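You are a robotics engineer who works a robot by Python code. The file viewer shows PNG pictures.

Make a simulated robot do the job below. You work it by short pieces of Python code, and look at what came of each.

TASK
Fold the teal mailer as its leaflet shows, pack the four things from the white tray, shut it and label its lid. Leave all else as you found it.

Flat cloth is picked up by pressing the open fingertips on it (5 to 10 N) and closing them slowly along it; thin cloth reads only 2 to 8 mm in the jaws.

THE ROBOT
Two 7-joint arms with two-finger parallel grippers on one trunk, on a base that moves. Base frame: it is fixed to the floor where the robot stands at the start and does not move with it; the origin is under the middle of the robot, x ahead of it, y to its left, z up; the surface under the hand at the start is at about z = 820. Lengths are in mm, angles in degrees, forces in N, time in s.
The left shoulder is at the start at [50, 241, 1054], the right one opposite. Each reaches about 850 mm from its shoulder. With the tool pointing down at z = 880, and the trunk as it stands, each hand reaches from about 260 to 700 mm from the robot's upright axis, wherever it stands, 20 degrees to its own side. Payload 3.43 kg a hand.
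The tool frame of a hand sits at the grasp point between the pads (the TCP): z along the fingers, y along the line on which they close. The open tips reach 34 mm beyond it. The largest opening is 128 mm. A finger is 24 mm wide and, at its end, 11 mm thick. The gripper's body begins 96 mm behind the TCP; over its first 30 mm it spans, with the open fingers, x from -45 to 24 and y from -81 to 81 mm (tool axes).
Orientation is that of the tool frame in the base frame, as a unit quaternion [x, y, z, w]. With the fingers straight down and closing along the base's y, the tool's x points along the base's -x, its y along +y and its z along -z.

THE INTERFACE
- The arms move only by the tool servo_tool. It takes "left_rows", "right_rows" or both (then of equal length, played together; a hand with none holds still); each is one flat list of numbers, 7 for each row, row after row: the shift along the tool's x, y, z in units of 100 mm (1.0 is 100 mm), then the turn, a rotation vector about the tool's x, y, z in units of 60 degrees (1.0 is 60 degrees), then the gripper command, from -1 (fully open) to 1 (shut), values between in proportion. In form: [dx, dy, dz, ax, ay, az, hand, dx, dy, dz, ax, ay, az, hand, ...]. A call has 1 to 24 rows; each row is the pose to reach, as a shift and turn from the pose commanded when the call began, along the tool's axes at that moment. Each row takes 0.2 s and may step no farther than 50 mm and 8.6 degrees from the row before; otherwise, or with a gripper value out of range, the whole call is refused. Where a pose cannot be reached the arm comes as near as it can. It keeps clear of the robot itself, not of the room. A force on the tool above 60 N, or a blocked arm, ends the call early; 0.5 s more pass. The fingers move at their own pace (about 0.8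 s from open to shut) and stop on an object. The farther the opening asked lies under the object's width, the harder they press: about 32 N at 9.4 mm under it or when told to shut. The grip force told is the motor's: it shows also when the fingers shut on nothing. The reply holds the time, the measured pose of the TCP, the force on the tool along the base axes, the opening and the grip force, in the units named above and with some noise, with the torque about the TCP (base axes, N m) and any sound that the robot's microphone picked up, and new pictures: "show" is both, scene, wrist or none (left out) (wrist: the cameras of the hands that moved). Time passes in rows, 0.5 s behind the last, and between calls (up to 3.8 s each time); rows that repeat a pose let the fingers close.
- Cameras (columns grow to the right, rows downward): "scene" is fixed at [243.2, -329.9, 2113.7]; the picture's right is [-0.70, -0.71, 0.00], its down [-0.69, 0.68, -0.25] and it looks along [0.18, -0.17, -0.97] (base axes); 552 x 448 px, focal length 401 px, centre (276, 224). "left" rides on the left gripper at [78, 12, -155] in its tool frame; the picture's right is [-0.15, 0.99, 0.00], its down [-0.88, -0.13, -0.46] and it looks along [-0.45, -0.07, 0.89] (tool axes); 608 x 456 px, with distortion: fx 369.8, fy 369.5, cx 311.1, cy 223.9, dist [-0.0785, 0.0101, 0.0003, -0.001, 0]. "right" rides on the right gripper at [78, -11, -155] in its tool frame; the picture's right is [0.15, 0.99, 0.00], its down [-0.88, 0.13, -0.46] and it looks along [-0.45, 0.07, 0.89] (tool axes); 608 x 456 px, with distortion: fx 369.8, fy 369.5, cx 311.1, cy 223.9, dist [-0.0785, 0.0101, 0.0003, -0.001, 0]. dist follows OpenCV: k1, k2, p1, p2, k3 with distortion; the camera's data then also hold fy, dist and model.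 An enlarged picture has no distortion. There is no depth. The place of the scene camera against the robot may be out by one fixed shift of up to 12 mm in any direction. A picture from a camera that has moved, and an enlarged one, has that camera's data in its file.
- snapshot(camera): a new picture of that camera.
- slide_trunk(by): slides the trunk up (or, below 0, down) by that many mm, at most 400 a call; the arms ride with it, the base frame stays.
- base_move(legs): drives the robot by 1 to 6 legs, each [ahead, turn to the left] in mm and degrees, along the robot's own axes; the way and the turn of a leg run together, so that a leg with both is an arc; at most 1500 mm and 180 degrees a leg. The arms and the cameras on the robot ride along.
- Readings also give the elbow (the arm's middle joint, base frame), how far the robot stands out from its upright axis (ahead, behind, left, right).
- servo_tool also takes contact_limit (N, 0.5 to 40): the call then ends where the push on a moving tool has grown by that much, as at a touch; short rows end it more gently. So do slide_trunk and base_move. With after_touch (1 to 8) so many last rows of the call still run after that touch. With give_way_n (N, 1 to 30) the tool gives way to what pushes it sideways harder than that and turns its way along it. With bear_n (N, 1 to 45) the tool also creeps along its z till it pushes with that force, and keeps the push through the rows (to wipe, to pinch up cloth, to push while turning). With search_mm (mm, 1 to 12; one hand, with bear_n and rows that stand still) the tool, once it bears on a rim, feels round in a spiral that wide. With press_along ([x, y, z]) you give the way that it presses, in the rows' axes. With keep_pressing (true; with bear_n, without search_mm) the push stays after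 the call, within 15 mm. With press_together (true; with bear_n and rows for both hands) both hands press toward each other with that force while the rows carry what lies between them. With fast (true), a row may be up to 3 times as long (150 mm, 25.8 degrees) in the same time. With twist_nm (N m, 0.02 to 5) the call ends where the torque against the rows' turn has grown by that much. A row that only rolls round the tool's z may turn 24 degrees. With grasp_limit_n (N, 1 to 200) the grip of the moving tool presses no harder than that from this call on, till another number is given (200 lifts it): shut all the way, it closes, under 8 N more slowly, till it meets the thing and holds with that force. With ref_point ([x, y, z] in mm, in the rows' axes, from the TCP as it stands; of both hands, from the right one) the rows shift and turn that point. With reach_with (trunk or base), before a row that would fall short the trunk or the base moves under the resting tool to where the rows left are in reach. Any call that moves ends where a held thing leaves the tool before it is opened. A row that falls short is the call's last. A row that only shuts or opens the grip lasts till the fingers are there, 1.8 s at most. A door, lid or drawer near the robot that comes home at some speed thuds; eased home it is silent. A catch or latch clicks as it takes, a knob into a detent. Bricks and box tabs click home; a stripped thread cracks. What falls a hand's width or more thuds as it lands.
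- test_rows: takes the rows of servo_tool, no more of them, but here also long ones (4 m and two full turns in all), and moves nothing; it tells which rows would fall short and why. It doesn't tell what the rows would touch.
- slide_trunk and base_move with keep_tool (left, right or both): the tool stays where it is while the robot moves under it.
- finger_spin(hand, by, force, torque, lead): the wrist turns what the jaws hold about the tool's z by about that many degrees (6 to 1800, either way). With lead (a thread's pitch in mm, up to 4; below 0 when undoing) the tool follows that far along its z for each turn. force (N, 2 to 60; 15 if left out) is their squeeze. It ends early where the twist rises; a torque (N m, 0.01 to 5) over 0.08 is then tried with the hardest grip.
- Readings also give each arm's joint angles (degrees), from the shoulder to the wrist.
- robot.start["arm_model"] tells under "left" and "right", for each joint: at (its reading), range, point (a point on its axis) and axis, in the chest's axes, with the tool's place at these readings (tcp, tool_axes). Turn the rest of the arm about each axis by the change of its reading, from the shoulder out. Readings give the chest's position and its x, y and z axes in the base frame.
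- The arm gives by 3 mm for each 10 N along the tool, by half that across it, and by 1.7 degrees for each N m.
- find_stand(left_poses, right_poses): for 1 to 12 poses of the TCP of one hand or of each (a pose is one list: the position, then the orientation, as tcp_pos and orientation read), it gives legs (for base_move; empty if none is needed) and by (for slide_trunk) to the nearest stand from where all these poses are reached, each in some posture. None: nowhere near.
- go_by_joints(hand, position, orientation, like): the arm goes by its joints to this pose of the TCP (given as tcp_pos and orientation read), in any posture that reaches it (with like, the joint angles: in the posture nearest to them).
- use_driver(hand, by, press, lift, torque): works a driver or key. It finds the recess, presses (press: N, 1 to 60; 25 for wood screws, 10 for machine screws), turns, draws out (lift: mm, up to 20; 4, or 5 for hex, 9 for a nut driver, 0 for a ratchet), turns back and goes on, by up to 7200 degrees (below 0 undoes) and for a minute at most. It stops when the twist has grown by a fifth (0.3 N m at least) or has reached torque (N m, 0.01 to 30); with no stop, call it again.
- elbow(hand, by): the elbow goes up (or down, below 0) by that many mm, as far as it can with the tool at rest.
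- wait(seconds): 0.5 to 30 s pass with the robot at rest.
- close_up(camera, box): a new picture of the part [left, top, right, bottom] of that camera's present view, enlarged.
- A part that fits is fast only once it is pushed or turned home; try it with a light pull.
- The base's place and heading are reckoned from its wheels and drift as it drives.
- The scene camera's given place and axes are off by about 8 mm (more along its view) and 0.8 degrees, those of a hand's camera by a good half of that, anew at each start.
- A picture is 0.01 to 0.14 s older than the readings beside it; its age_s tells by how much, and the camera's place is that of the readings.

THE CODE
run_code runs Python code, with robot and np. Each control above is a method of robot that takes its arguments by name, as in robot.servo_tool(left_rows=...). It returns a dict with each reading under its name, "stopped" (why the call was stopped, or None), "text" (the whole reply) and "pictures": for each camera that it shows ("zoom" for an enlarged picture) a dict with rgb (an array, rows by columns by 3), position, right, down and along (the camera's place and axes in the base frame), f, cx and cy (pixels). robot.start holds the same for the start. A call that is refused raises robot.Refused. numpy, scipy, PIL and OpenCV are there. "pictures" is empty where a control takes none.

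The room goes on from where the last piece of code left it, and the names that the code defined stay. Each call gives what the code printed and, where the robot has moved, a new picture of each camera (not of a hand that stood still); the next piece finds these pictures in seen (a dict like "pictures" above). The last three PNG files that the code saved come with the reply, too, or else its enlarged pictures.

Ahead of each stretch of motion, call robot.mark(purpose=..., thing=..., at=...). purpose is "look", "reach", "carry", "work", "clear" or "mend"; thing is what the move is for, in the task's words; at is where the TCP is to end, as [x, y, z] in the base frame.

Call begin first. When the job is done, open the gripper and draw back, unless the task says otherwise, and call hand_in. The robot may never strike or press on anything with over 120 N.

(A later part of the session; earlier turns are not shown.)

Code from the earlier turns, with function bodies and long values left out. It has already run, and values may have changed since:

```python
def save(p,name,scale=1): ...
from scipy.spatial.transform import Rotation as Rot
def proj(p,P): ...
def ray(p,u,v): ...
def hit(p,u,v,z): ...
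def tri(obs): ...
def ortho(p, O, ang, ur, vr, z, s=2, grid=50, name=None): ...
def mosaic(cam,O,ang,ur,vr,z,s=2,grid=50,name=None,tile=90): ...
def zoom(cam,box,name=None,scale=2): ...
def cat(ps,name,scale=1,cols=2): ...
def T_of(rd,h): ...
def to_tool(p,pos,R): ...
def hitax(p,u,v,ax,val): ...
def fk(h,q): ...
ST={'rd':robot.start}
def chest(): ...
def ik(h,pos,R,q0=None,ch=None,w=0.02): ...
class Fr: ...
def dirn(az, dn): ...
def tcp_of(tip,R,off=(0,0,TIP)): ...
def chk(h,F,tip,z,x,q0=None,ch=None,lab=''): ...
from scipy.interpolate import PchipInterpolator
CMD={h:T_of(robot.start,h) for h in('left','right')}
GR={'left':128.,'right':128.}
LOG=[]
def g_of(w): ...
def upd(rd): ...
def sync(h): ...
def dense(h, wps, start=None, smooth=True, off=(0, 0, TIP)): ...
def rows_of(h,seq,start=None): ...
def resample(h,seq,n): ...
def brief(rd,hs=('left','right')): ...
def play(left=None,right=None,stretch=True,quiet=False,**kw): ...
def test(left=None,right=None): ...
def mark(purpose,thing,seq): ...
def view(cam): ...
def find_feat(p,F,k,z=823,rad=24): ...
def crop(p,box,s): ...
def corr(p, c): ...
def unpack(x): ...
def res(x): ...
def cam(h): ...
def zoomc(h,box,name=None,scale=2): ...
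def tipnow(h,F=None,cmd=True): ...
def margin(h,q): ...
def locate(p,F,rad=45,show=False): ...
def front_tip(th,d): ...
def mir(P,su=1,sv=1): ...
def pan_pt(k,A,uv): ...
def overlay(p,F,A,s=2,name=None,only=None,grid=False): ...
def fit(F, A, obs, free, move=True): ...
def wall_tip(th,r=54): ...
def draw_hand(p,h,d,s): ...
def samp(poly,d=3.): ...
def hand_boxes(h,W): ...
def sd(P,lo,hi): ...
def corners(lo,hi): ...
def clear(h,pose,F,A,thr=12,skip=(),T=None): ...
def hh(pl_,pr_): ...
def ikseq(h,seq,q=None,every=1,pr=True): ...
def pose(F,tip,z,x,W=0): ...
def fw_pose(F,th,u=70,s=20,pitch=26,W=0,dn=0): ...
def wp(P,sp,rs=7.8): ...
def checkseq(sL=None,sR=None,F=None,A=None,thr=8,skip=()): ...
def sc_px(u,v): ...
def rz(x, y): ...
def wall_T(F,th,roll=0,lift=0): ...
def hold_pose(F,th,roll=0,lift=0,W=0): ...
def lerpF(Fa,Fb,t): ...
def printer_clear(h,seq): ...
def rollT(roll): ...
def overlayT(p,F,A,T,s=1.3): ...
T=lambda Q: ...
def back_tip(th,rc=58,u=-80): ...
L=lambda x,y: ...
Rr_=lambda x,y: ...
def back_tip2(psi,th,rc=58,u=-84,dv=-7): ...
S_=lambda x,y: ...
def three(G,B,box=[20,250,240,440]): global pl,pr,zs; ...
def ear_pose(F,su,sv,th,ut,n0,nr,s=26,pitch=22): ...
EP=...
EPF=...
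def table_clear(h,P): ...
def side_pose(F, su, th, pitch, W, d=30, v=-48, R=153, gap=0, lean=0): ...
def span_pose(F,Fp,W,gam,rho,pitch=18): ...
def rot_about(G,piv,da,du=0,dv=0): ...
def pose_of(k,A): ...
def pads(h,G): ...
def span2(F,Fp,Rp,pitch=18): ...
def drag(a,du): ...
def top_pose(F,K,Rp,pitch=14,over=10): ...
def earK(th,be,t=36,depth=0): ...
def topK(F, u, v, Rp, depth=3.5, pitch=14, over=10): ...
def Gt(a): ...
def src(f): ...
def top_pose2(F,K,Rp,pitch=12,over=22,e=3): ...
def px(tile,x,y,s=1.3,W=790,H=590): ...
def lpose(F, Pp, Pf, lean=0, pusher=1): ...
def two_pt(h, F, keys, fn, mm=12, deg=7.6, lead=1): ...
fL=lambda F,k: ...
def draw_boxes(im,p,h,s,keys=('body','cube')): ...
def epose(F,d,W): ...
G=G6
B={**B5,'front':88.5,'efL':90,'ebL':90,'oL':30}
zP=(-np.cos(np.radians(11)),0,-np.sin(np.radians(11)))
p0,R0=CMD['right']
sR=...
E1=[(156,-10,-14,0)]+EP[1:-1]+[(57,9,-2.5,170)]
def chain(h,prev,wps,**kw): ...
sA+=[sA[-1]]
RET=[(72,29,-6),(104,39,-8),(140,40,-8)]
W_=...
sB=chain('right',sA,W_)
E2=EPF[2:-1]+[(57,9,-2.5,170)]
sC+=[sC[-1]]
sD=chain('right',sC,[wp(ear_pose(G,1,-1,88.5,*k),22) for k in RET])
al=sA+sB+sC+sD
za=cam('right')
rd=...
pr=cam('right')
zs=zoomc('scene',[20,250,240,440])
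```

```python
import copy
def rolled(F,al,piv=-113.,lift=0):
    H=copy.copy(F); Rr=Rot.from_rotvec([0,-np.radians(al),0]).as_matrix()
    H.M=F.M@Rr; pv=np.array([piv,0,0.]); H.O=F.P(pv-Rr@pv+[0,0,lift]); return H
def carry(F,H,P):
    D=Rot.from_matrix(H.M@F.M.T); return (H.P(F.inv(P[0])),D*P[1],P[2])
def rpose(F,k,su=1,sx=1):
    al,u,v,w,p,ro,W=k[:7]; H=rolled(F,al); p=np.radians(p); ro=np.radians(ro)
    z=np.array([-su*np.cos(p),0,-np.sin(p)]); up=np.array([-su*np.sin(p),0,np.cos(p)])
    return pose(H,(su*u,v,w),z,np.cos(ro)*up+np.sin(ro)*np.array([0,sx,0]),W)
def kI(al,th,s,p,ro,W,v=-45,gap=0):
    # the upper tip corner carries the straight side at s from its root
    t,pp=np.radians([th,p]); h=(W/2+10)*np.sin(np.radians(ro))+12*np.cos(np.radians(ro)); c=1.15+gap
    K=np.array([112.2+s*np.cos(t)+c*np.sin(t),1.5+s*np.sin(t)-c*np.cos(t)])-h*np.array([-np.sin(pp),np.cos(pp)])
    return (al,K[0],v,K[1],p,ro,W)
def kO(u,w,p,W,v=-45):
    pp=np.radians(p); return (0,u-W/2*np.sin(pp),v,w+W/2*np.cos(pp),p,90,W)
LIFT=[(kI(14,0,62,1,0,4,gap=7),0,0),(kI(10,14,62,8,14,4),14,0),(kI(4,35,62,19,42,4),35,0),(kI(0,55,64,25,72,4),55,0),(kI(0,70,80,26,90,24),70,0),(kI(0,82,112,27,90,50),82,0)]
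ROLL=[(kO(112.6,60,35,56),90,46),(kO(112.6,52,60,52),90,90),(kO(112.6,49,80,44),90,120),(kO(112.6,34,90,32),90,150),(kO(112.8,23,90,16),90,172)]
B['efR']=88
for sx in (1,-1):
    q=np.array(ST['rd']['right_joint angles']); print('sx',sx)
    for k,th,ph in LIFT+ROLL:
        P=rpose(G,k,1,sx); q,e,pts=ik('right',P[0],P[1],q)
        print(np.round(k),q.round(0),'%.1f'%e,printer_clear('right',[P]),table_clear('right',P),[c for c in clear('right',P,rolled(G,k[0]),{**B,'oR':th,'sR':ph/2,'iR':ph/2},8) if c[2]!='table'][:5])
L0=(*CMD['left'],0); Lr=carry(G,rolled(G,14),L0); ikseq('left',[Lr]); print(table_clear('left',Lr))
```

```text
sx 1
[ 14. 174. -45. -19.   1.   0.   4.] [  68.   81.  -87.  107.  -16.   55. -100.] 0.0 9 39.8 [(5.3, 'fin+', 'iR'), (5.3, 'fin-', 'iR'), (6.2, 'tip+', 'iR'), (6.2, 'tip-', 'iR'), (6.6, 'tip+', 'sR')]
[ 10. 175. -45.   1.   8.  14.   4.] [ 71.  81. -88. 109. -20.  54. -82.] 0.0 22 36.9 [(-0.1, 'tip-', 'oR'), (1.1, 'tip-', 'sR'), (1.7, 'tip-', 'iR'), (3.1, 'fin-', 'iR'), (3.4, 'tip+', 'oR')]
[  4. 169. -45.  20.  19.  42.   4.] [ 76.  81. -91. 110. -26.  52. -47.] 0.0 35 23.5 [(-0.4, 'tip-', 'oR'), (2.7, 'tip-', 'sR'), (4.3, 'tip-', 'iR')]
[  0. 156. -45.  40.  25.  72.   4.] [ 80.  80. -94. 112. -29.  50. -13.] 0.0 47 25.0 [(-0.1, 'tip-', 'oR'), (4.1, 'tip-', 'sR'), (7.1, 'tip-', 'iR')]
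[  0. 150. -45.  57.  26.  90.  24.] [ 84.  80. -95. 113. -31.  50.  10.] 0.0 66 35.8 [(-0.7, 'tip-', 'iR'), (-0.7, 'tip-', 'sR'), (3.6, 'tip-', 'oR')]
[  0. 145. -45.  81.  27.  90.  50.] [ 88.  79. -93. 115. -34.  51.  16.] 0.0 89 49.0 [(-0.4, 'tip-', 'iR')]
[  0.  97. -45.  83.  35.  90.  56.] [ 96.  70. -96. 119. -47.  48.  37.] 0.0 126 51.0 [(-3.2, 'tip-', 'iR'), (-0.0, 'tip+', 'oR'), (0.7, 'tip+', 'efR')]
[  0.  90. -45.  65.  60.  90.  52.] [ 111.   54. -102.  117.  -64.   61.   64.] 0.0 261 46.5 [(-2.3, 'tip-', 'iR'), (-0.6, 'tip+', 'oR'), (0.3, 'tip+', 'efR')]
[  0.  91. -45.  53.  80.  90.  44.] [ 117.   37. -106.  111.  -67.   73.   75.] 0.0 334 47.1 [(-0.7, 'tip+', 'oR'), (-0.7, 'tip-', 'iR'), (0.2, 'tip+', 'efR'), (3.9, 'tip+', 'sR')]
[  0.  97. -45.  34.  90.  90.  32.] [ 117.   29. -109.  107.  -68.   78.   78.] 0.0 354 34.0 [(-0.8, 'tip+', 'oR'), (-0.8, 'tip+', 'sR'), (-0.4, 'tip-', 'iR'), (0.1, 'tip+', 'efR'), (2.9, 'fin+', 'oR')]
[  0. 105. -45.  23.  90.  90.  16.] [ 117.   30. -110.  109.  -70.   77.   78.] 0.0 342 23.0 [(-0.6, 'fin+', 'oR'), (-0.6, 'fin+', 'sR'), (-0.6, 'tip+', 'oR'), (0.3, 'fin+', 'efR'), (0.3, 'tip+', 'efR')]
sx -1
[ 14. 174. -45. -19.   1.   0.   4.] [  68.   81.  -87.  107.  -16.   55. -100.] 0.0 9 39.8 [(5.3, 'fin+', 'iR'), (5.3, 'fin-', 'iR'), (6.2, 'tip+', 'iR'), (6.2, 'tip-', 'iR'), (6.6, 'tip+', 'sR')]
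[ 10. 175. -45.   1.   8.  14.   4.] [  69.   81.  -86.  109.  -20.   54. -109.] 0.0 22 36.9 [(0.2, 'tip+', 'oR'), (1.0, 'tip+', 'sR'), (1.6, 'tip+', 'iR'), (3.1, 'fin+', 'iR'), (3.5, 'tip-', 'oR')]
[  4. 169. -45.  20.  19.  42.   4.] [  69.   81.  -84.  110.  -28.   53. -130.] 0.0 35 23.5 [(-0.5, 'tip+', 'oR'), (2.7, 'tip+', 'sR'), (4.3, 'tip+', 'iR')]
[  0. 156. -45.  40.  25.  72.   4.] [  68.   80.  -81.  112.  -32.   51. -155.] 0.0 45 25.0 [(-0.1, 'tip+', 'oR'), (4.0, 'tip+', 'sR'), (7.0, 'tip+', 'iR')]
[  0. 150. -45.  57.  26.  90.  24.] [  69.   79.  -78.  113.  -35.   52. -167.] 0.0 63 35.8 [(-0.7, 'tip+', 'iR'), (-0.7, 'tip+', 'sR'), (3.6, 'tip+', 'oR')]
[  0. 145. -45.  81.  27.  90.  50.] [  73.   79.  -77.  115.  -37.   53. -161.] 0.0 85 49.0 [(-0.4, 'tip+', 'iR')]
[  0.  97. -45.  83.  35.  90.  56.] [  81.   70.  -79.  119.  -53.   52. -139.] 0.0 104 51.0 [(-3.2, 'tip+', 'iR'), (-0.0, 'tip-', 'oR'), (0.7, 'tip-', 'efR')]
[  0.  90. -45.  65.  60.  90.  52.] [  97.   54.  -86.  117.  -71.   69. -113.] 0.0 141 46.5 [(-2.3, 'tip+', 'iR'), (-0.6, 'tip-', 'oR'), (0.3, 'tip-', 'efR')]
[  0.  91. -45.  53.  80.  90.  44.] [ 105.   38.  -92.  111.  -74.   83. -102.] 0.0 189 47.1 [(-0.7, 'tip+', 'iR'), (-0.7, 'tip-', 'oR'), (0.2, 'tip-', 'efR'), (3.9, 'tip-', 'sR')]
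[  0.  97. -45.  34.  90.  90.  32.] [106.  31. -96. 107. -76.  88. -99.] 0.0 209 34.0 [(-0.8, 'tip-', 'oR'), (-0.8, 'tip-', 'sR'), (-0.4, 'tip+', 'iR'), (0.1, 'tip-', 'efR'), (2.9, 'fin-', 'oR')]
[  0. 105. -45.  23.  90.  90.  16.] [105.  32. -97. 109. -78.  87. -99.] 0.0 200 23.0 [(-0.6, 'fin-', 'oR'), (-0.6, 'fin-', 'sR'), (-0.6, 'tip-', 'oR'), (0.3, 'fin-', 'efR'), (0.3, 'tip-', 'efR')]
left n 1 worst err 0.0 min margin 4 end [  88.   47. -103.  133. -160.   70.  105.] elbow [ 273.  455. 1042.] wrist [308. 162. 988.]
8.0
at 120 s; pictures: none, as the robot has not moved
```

```python
def kW(al,tip,p,W,ro=0):
    t=rolled(G,al).inv(G.P(tip)); return (al,*t,p-al,ro,W)
def both(keys,su=1,sx=-1,lead=1):
    fn=lambda F,k:rpose(F,k,su,sx)
    s,ts=two_pt('right' if su==1 else 'left',G,keys,fn,lead=lead)
    al=PchipInterpolator(np.arange(len(keys)),[k[0] for k in keys])(ts)
    return s,al,ts
k0=kI(16,0,62,1,0,4,v=-35,gap=9); kb=(*k0[:2],-100,*k0[3:])
print(G.inv(rolled(G,16).P(kb[1:4])))
keys=[(*kW(0,(144.5,-52,28),22,48),20),(*kW(3,(168,-92,46),20,22),22),(*kW(10,(172,-101,57),18,6),10),(*kb,5)]
sE,al,ts=both(keys); print(al.round(1))
sEl=[carry(G,rolled(G,a),L0) for a in al]
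for s,a in zip(sE,al): print(clear('right',s,rolled(G,a),B,14),printer_clear('right',[s]))
mark('work','teal mailer front right ear',sC); rd=play(right=sC)
za=cam('right')
if not rd['stopped']:
    mark('reach','teal mailer right side wall',sE); rd=play(right=sD+sE,left=[L0]*len(sD)+sEl)
pr=cam('right');zs=zoomc('scene',[20,250,240,440]); H=rolled(G,16)
cat([overlay(za,G,{**B,'efR':170},1.3),overlay(pr,H,B,1.3),overlay(zs,H,B,1.3)],'f.png')
```

```text
[ 168.96708266 -100.           59.37247785]
[ 0.5  1.5  3.2  5.4 10.2 16. ]
[] 25
[] 23
[] 24
[] 24
[] 22
[] 21
t=121.9 stopped=None
  left tip [-128.7   59.7   20.9] cmd-meas [-0.4 -0.6 -0.6] dR 0.1 F [-0.4 -0.4 -0.4] T [-0.07  0.02 -0.16] w 2.2 gf 31.8 q [  92.   38. -105.  132. -155.   83.   99.]
  right tip [ 30.2 -79.6  28. ] cmd-meas [0.2 2.1 0.1] dR 0.1 F [ 0.4  0.3 -0.4] T [ 0.   -0.01 -0.03] w 11.4 gf 0.6 q [ 77.  71. -96. 121. -34.  32. -81.]
   ["right joints allow a turn about the tool's z of: [290.0, -100.0]"]
t=124.3 stopped=None
  left tip [-134.3   59.8   22.5] cmd-meas [-0.4 -0.1 -2.3] dR 0.2 F [-0.9  0.2  2.2] T [-0.08  0.05 -0.01] w 2.2 gf 31.9 q [  87.   49. -101.  134. -159.   68.  106.]
  right tip [ 136.1 -122.    57.5] cmd-meas [-1.9  0.7  1.9] dR 0.4 F [ 0.8  0.2 -0.5] T [-0.02  0.06  0.01] w 5.5 gf 0.0 q [ 71.  91. -90. 120. -18.  51. -98.]
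   ["left joints allow a turn about the tool's z of: [320.0, -100.0]", "right joints allow a turn about the tool's z of: [270.0, -70.0]"]
at 124 s; pictures: scene, right, left, f.png
```

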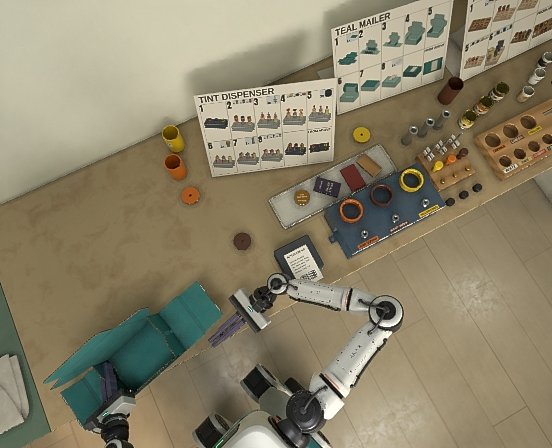

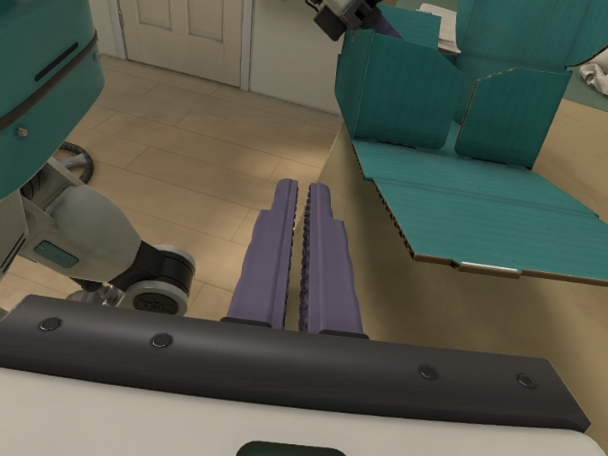

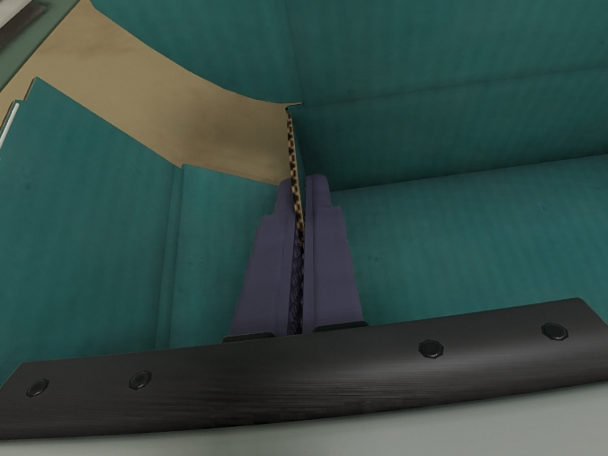

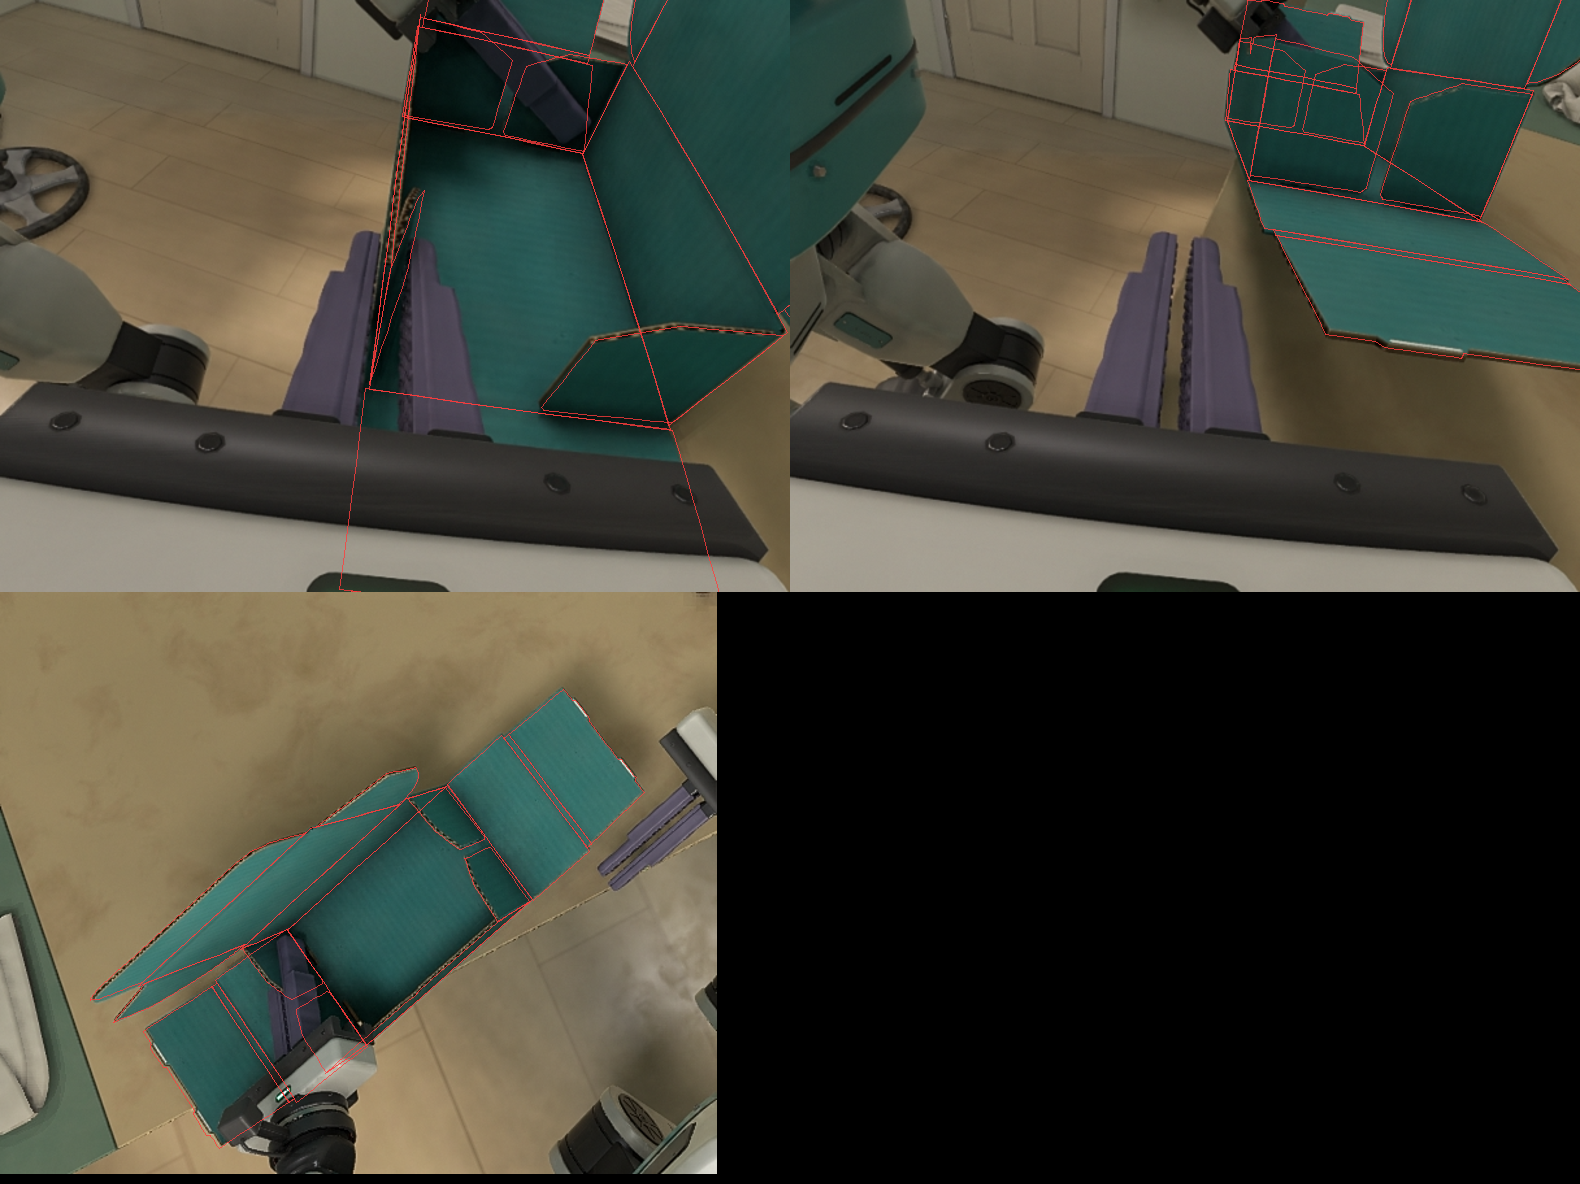

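```python
keys=[(*kb,5),(*kI(16,0,62,1,0,5.5,v=-46,gap=7),24),(*kI(12,12,62,6,10,5.5,v=-34),16),(*kI(5,33,62,18,38,5.5,v=-32),16),(*kI(0,55,64,25,66,5.5,v=-30),16),(*kI(0,70,80,27,80,24,v=-28),16),(*kI(0,82,112,29,88,50,v=-26),16),(*kO(112.6,60,37,56,v=-24),12)]
sF,al,ts=both(keys); sFl=[carry(G,rolled(G,a),L0) for a in al]
print(len(sF),al.round(1),ts.round(1)); ikseq('right',sF); print(printer_clear('right',sF),min(table_clear('right',s) for s in sF))
r=test(left=sFl,right=sF)
if 'every row' in r['text']:
    mark('work','teal mailer right side wall',sF); rd=play(right=sF,left=sFl)
    B.update(oR=90,sR=22,iR=22); print(pads('right',G))
    three(G,B)
```

```text
21 [16.  16.  14.5 11.8  9.7  7.9  6.2  4.7  3.1  1.5  0.3  0.   0.   0.
  0.   0.   0.   0.   0.   0.   0. ] [0.3 0.7 1.5 2.  2.4 2.6 2.8 3.1 3.3 3.5 3.8 4.2 4.7 5.1 5.5 5.8 6.3 6.5
 6.7 6.8 7. ]
right n 21 worst err 0.0 min margin 15 end [  85.   67.  -81.  114.  -53.   54. -138.] elbow [ 190. -518. 1042.] wrist [ 408. -313. 1066.]
23 19.5
every row is in reach
t=128.9 stopped=None
  left tip [-130.1   60.5   21.2] cmd-meas [ 1.  -1.3 -0.8] dR 0.1 F [-3.2  0.6  3.7] T [-0.23  0.03 -0.08] w 2.2 gf 32.5 q [  92.   38. -105.  132. -154.   83.   98.]
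  right tip [ 71.6 -39.1  83.6] cmd-meas [-3.1  0.5 -1.2] dR 0.3 F [ 3.8 -0.4  1.8] T [0.02 0.04 0.09] w 55.1 gf 0.0 q [  88.   68.  -85.  114.  -52.   54. -140.]
   ["left joints allow a turn about the tool's z of: [310.0, -90.0]", "right joints allow a turn about the tool's z of: [340.0, -30.0]"]
(array([115.3, -24.1,  61.6]), array([ 82.3, -24. , 105.7]))
at 129 s; pictures: scene, right, left, f.png
```

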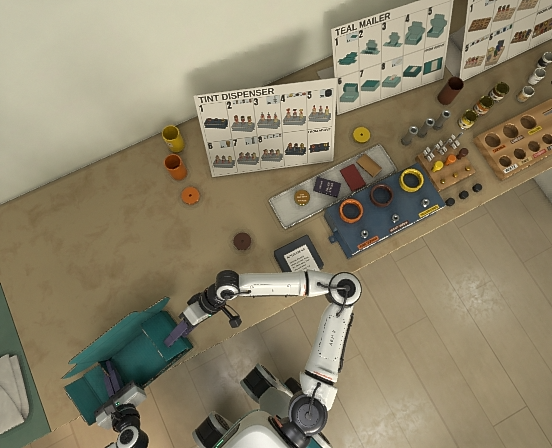

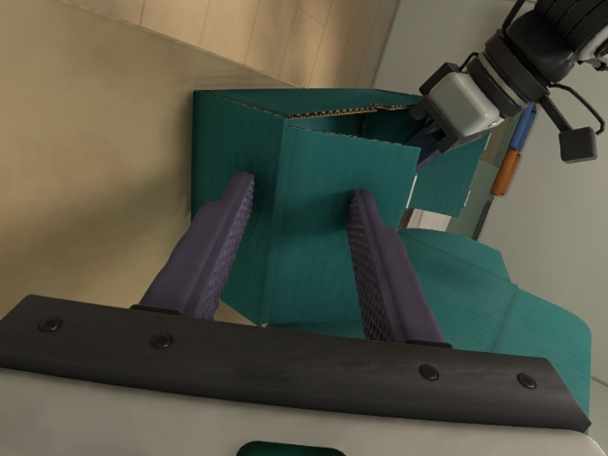

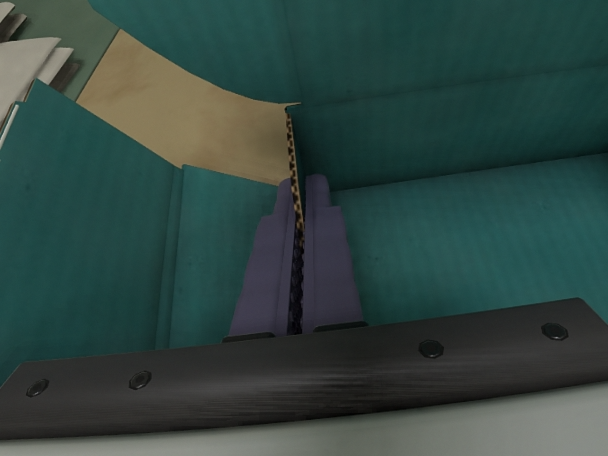

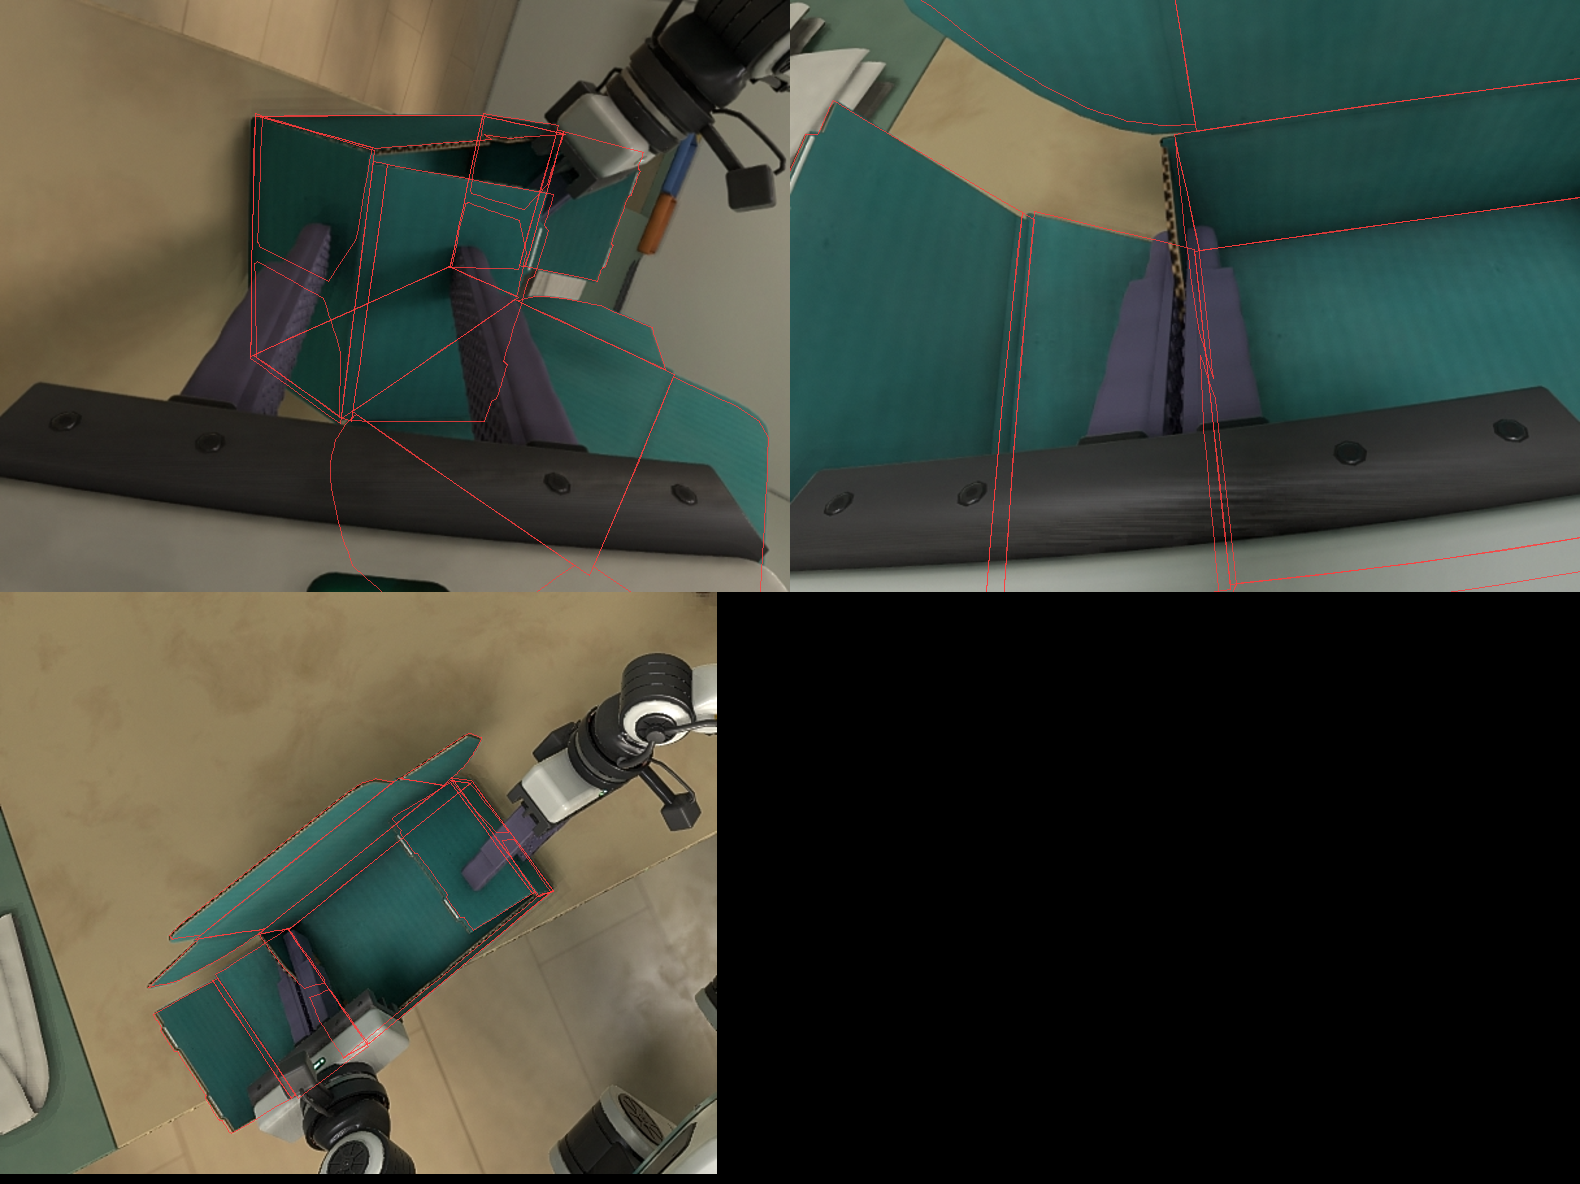

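```python
keys=[(*kO(112.6,60,37,56,v=-24),12),(*kO(112.3,52,60,52,v=-22),12),(*kO(112.3,49,80,44,v=-20),12),(*kO(112.3,34,90,32,v=-20),10),(*kO(112.6,24,90,17,v=-20),8)]
sG,al,ts=both(keys,lead=0); print(len(sG),[round(s[2]) for s in sG]); ikseq('right',sG)
print(min(hh(L0,s) for s in sG))
mark('work','teal mailer right inner wall',sG); rd=play(right=sG)
B.update(sR=86,iR=86); print(pads('right',G),rd['left_contact_force'])
three(G,B)
```

```text
11 [55, 54, 52, 50, 48, 44, 40, 35, 30, 24, 17]
right n 11 worst err 0.0 min margin 29 end [ 109.   31. -101.  103.  -75.   85. -104.] elbow [ 313. -383. 1134.] wrist [ 432. -107. 1115.]
(83, 'body', 'body')
t=131.9 stopped=None
  left tip [-130.5   60.4   21.2] cmd-meas [ 1.3 -1.2 -0.8] dR 0.2 F [-2.3  2.3  3.1] T [-0.27  0.    0.  ] w 2.2 gf 31.9 q [  92.   38. -105.  131. -154.   83.   98.]
  right tip [ 76.3 -35.1  32.2] cmd-meas [ 0.6 -0.1 -8.2] dR 0.9 F [ 1.  -0.4 19.4] T [-0.01  0.29  0.03] w 21.0 gf 13.0 q [ 108.   31.  -98.  103.  -75.   86. -104.]
   ["right joints allow a turn about the tool's z of: [300.0, -70.0]"]
(array([113.6, -19.6,  32.1]), array([ 92.6, -19.6,  32.3])) [2.3, 2.3, 3.1]
at 132 s; pictures: scene, right, f.png
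```

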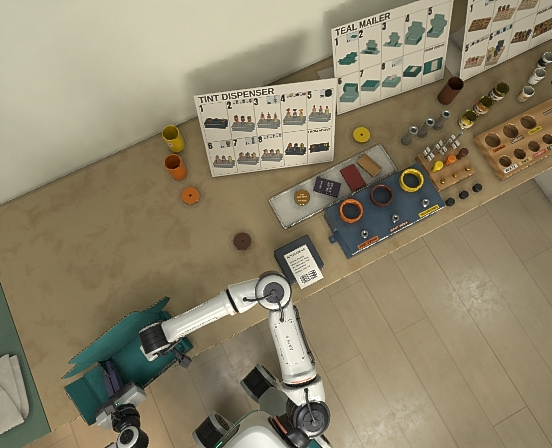

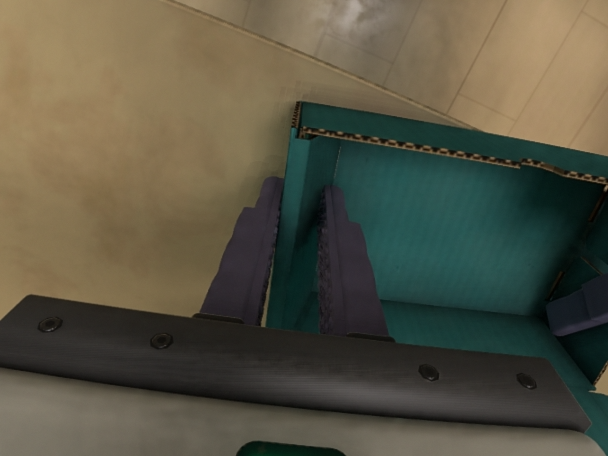

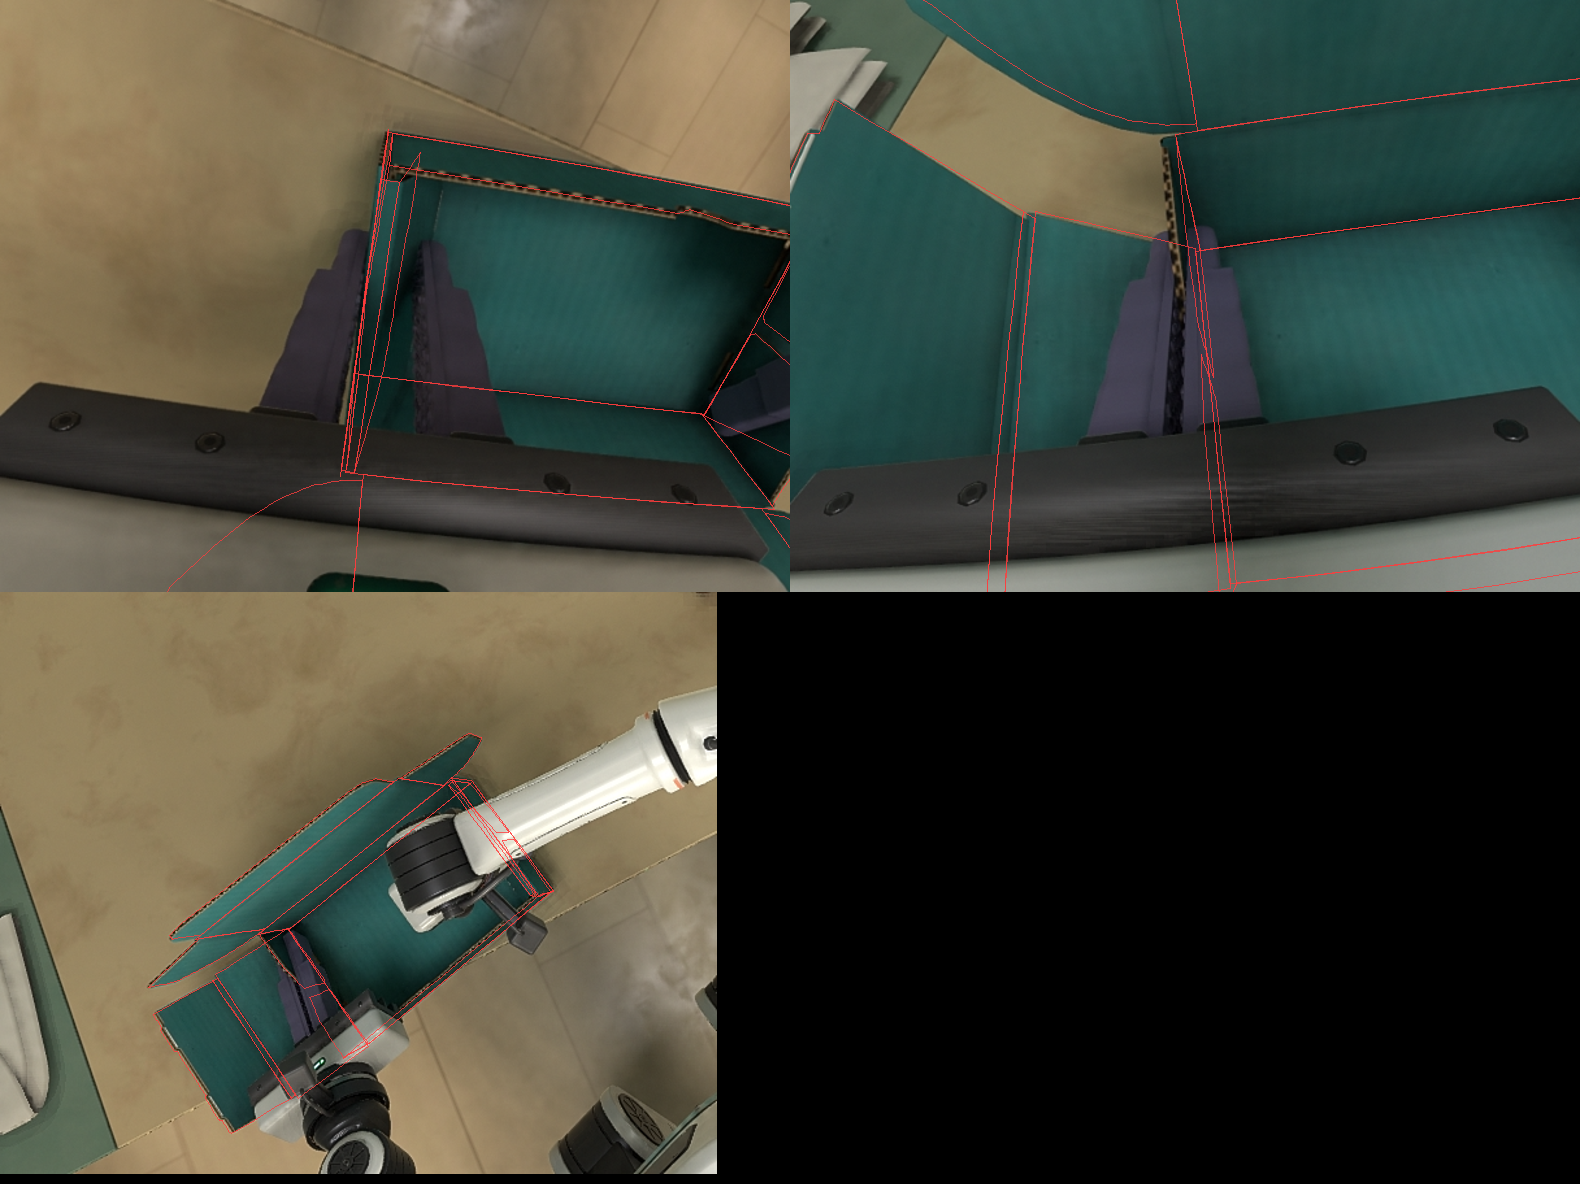

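```python
keys=[(*kO(112.6,24,90,17,v=-20),8),(*kO(113.6,30,90,30,v=-20),14),(*kO(113.4,12,90,32,v=-20),8)]
sH=[rpose(G,kO(113.6,30,90,30,v=-20),1,-1),rpose(G,kO(113.6,26,90,33,v=-20),1,-1),rpose(G,kO(113.5,18,90,33,v=-20),1,-1),rpose(G,kO(113.4,12,90,32,v=-20),1,-1)]
for W,Wc in [(32,26),(26,20),(20,14),(14,8),(9,0),(8,0)]:
    P=rpose(G,kO(113.3,12,90,W,v=-20),1,-1); sH.append((P[0],P[1],Wc))
mark('work','teal mailer right inner wall',sH); rd=play(right=sH)
print(pads('right',G),rd['left_contact_force'])
B.update(sR=90,iR=90)
z1=zoomc('right',[240,80,400,200]); z2=zoomc('right',[200,150,420,340]); pr=cam('right')
cat([overlay(pr,G,B,1.3),overlay(z1,G,B,1.3,only=[]),overlay(z2,G,B,1.3,only=[])],'f.png')
```

```text
t=134.8 stopped=None
  left tip [-129.4   59.9   21.7] cmd-meas [ 0.3 -0.7 -1.3] dR 0.1 F [-2.7  0.9  2.5] T [ 0.11 -0.09 -0.07] w 2.2 gf 32.0 q [  92.   38. -105.  131. -155.   83.   99.]
  right tip [ 82.3 -36.3  14.7] cmd-meas [ 0.2  0.3 -2.7] dR 0.3 F [-0.7 -2.3  7.7] T [-0.04 -0.21  0.09] w 8.9 gf 22.8 q [ 106.   32. -100.  104.  -77.   86. -104.]
   ["right joints allow a turn about the tool's z of: [300.0, -70.0]"]
(array([113.6, -20.2,  14.7]), array([104.7, -20.2,  14.7])) [0.9, 2.7, 2.5]
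at 135 s; pictures: scene, right, f.png
```

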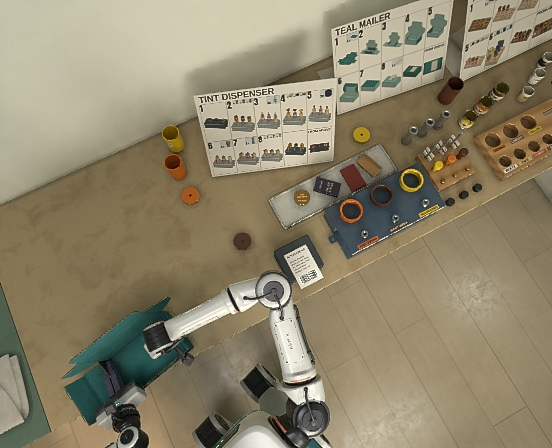

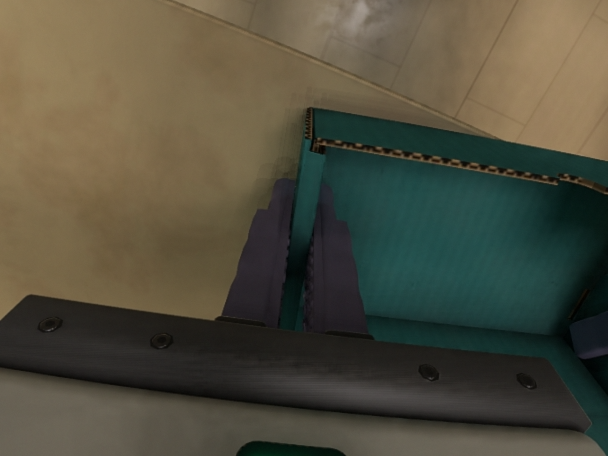

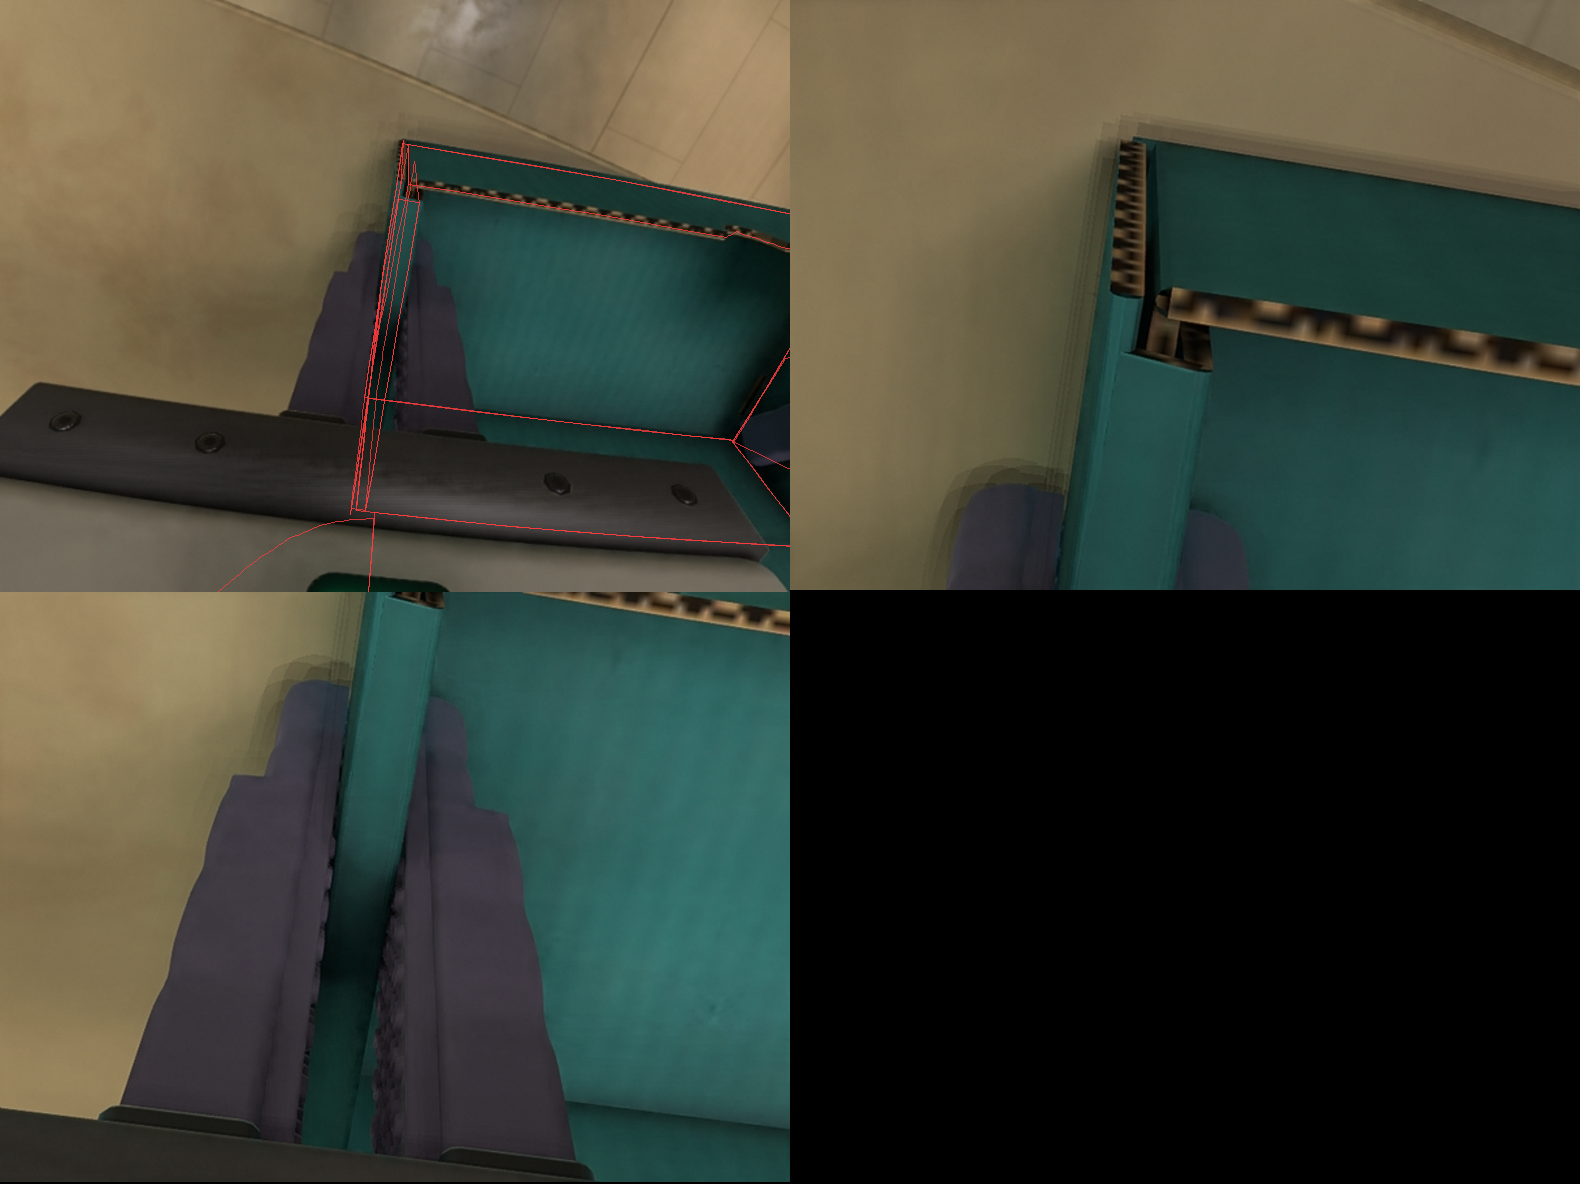

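```python
print([l for l in LOG[-1]['text'].split('\n') if 'sound' in l.lower() or 'click' in l.lower()])
sI=[]
for w in (12,9,6,4):
    P=rpose(G,kO(113.4,w,90,8.6,v=-20),1,-1); sI.append((P[0],P[1],0))
mark('work','teal mailer right inner wall',sI); rd=play(right=sI,grasp_limit_n=12)
print(rd['text'][:200]); print(pads('right',G),rd['left_contact_force'])
z1=zoomc('right',[240,80,400,200]); z2=zoomc('right',[200,150,420,340])
cat([overlay(z1,G,B,1.3,only=[]),overlay(z2,G,B,1.3,only=[])],'f.png')
```

```text
[]
t=135.7 stopped=None
  left tip [-129.4   59.9   21.7] cmd-meas [ 0.3 -0.7 -1.3] dR 0.1 F [-1.5  1.7  2.6] T [-0.18  0.04 -0.04] w 2.2 gf 31.9 q [  92.   38. -105.  131. -155.   83.   99.]
  right tip [ 82.3 -36.2  14.6] cmd-meas [ -0.    0.3 -10.6] dR 0.4 F [ 0.9  0.  22.6] T [-0.21 -0.14  0.02] w 8.9 gf 22.9 q [ 106.   32. -100.  104.  -78.   86. -104.]
   ["right joints allow a turn about the tool's z of: [290.0, -70.0]"]
clock: 135.7
left_tcp_pos: [499.8, 102.1, 861.7]
left_orientation: [0.882, -0.042, 0.469, 0.022]
left_contact_force: [1.7, 1.5, 2.6]
left_torque: [0.04, 0.18, -0.04]
left_gripper_width: 2.2
left_finge
(array([113.6, -20.1,  14.6]), array([104.7, -20.1,  14.6])) [1.7, 1.5, 2.6]
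at 136 s; pictures: scene, f.png
```

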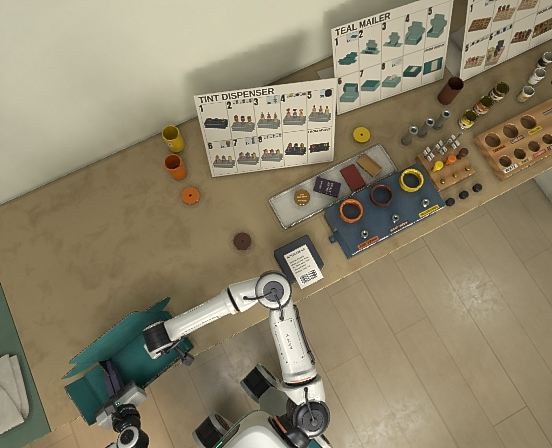

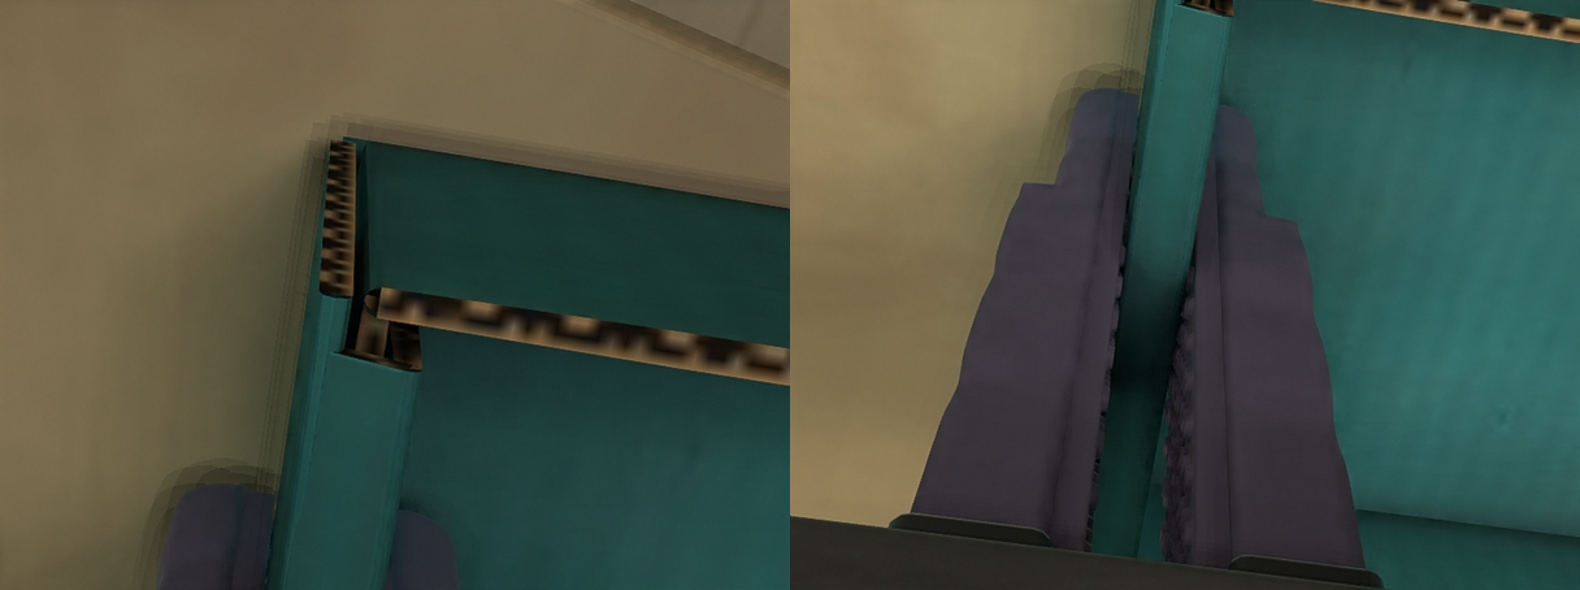

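```python
z1=zoomc('right',[285,100,355,170])
ims=[overlay(z1,G,{**B,'sR':a,'iR':180-a},1.3,only=['oR','sR','iR','front','efR']) for a in (90,60)]
z2=zoomc('right',[500,240,608,360]); z3=zoomc('left',[480,100,608,300])
cat(ims+[overlay(z2,G,B,1.3,only=[]),overlay(z3,G,B,1.3,only=[])],'f.png')
print(LOG[-1].keys())
```

```text
dict_keys(['stopped', 'text', 'clock', 'left_tcp_pos', 'left_orientation', 'left_contact_force', 'left_torque', 'left_gripper_width', 'left_finger_force', 'left_joint angles', 'left_elbow', 'right_tcp_pos', 'right_orientation', 'right_contact_force', 'right_torque', 'right_gripper_width', 'right_finger_force', 'right_joint angles', 'right_elbow', "right joints allow a turn about the tool's z of", 'trunk travel left (down, up)', 'robot x, y, heading', 'stands out', 'chest position', 'chest axes', 'pictures'])
at 136 s; pictures: f.png
```

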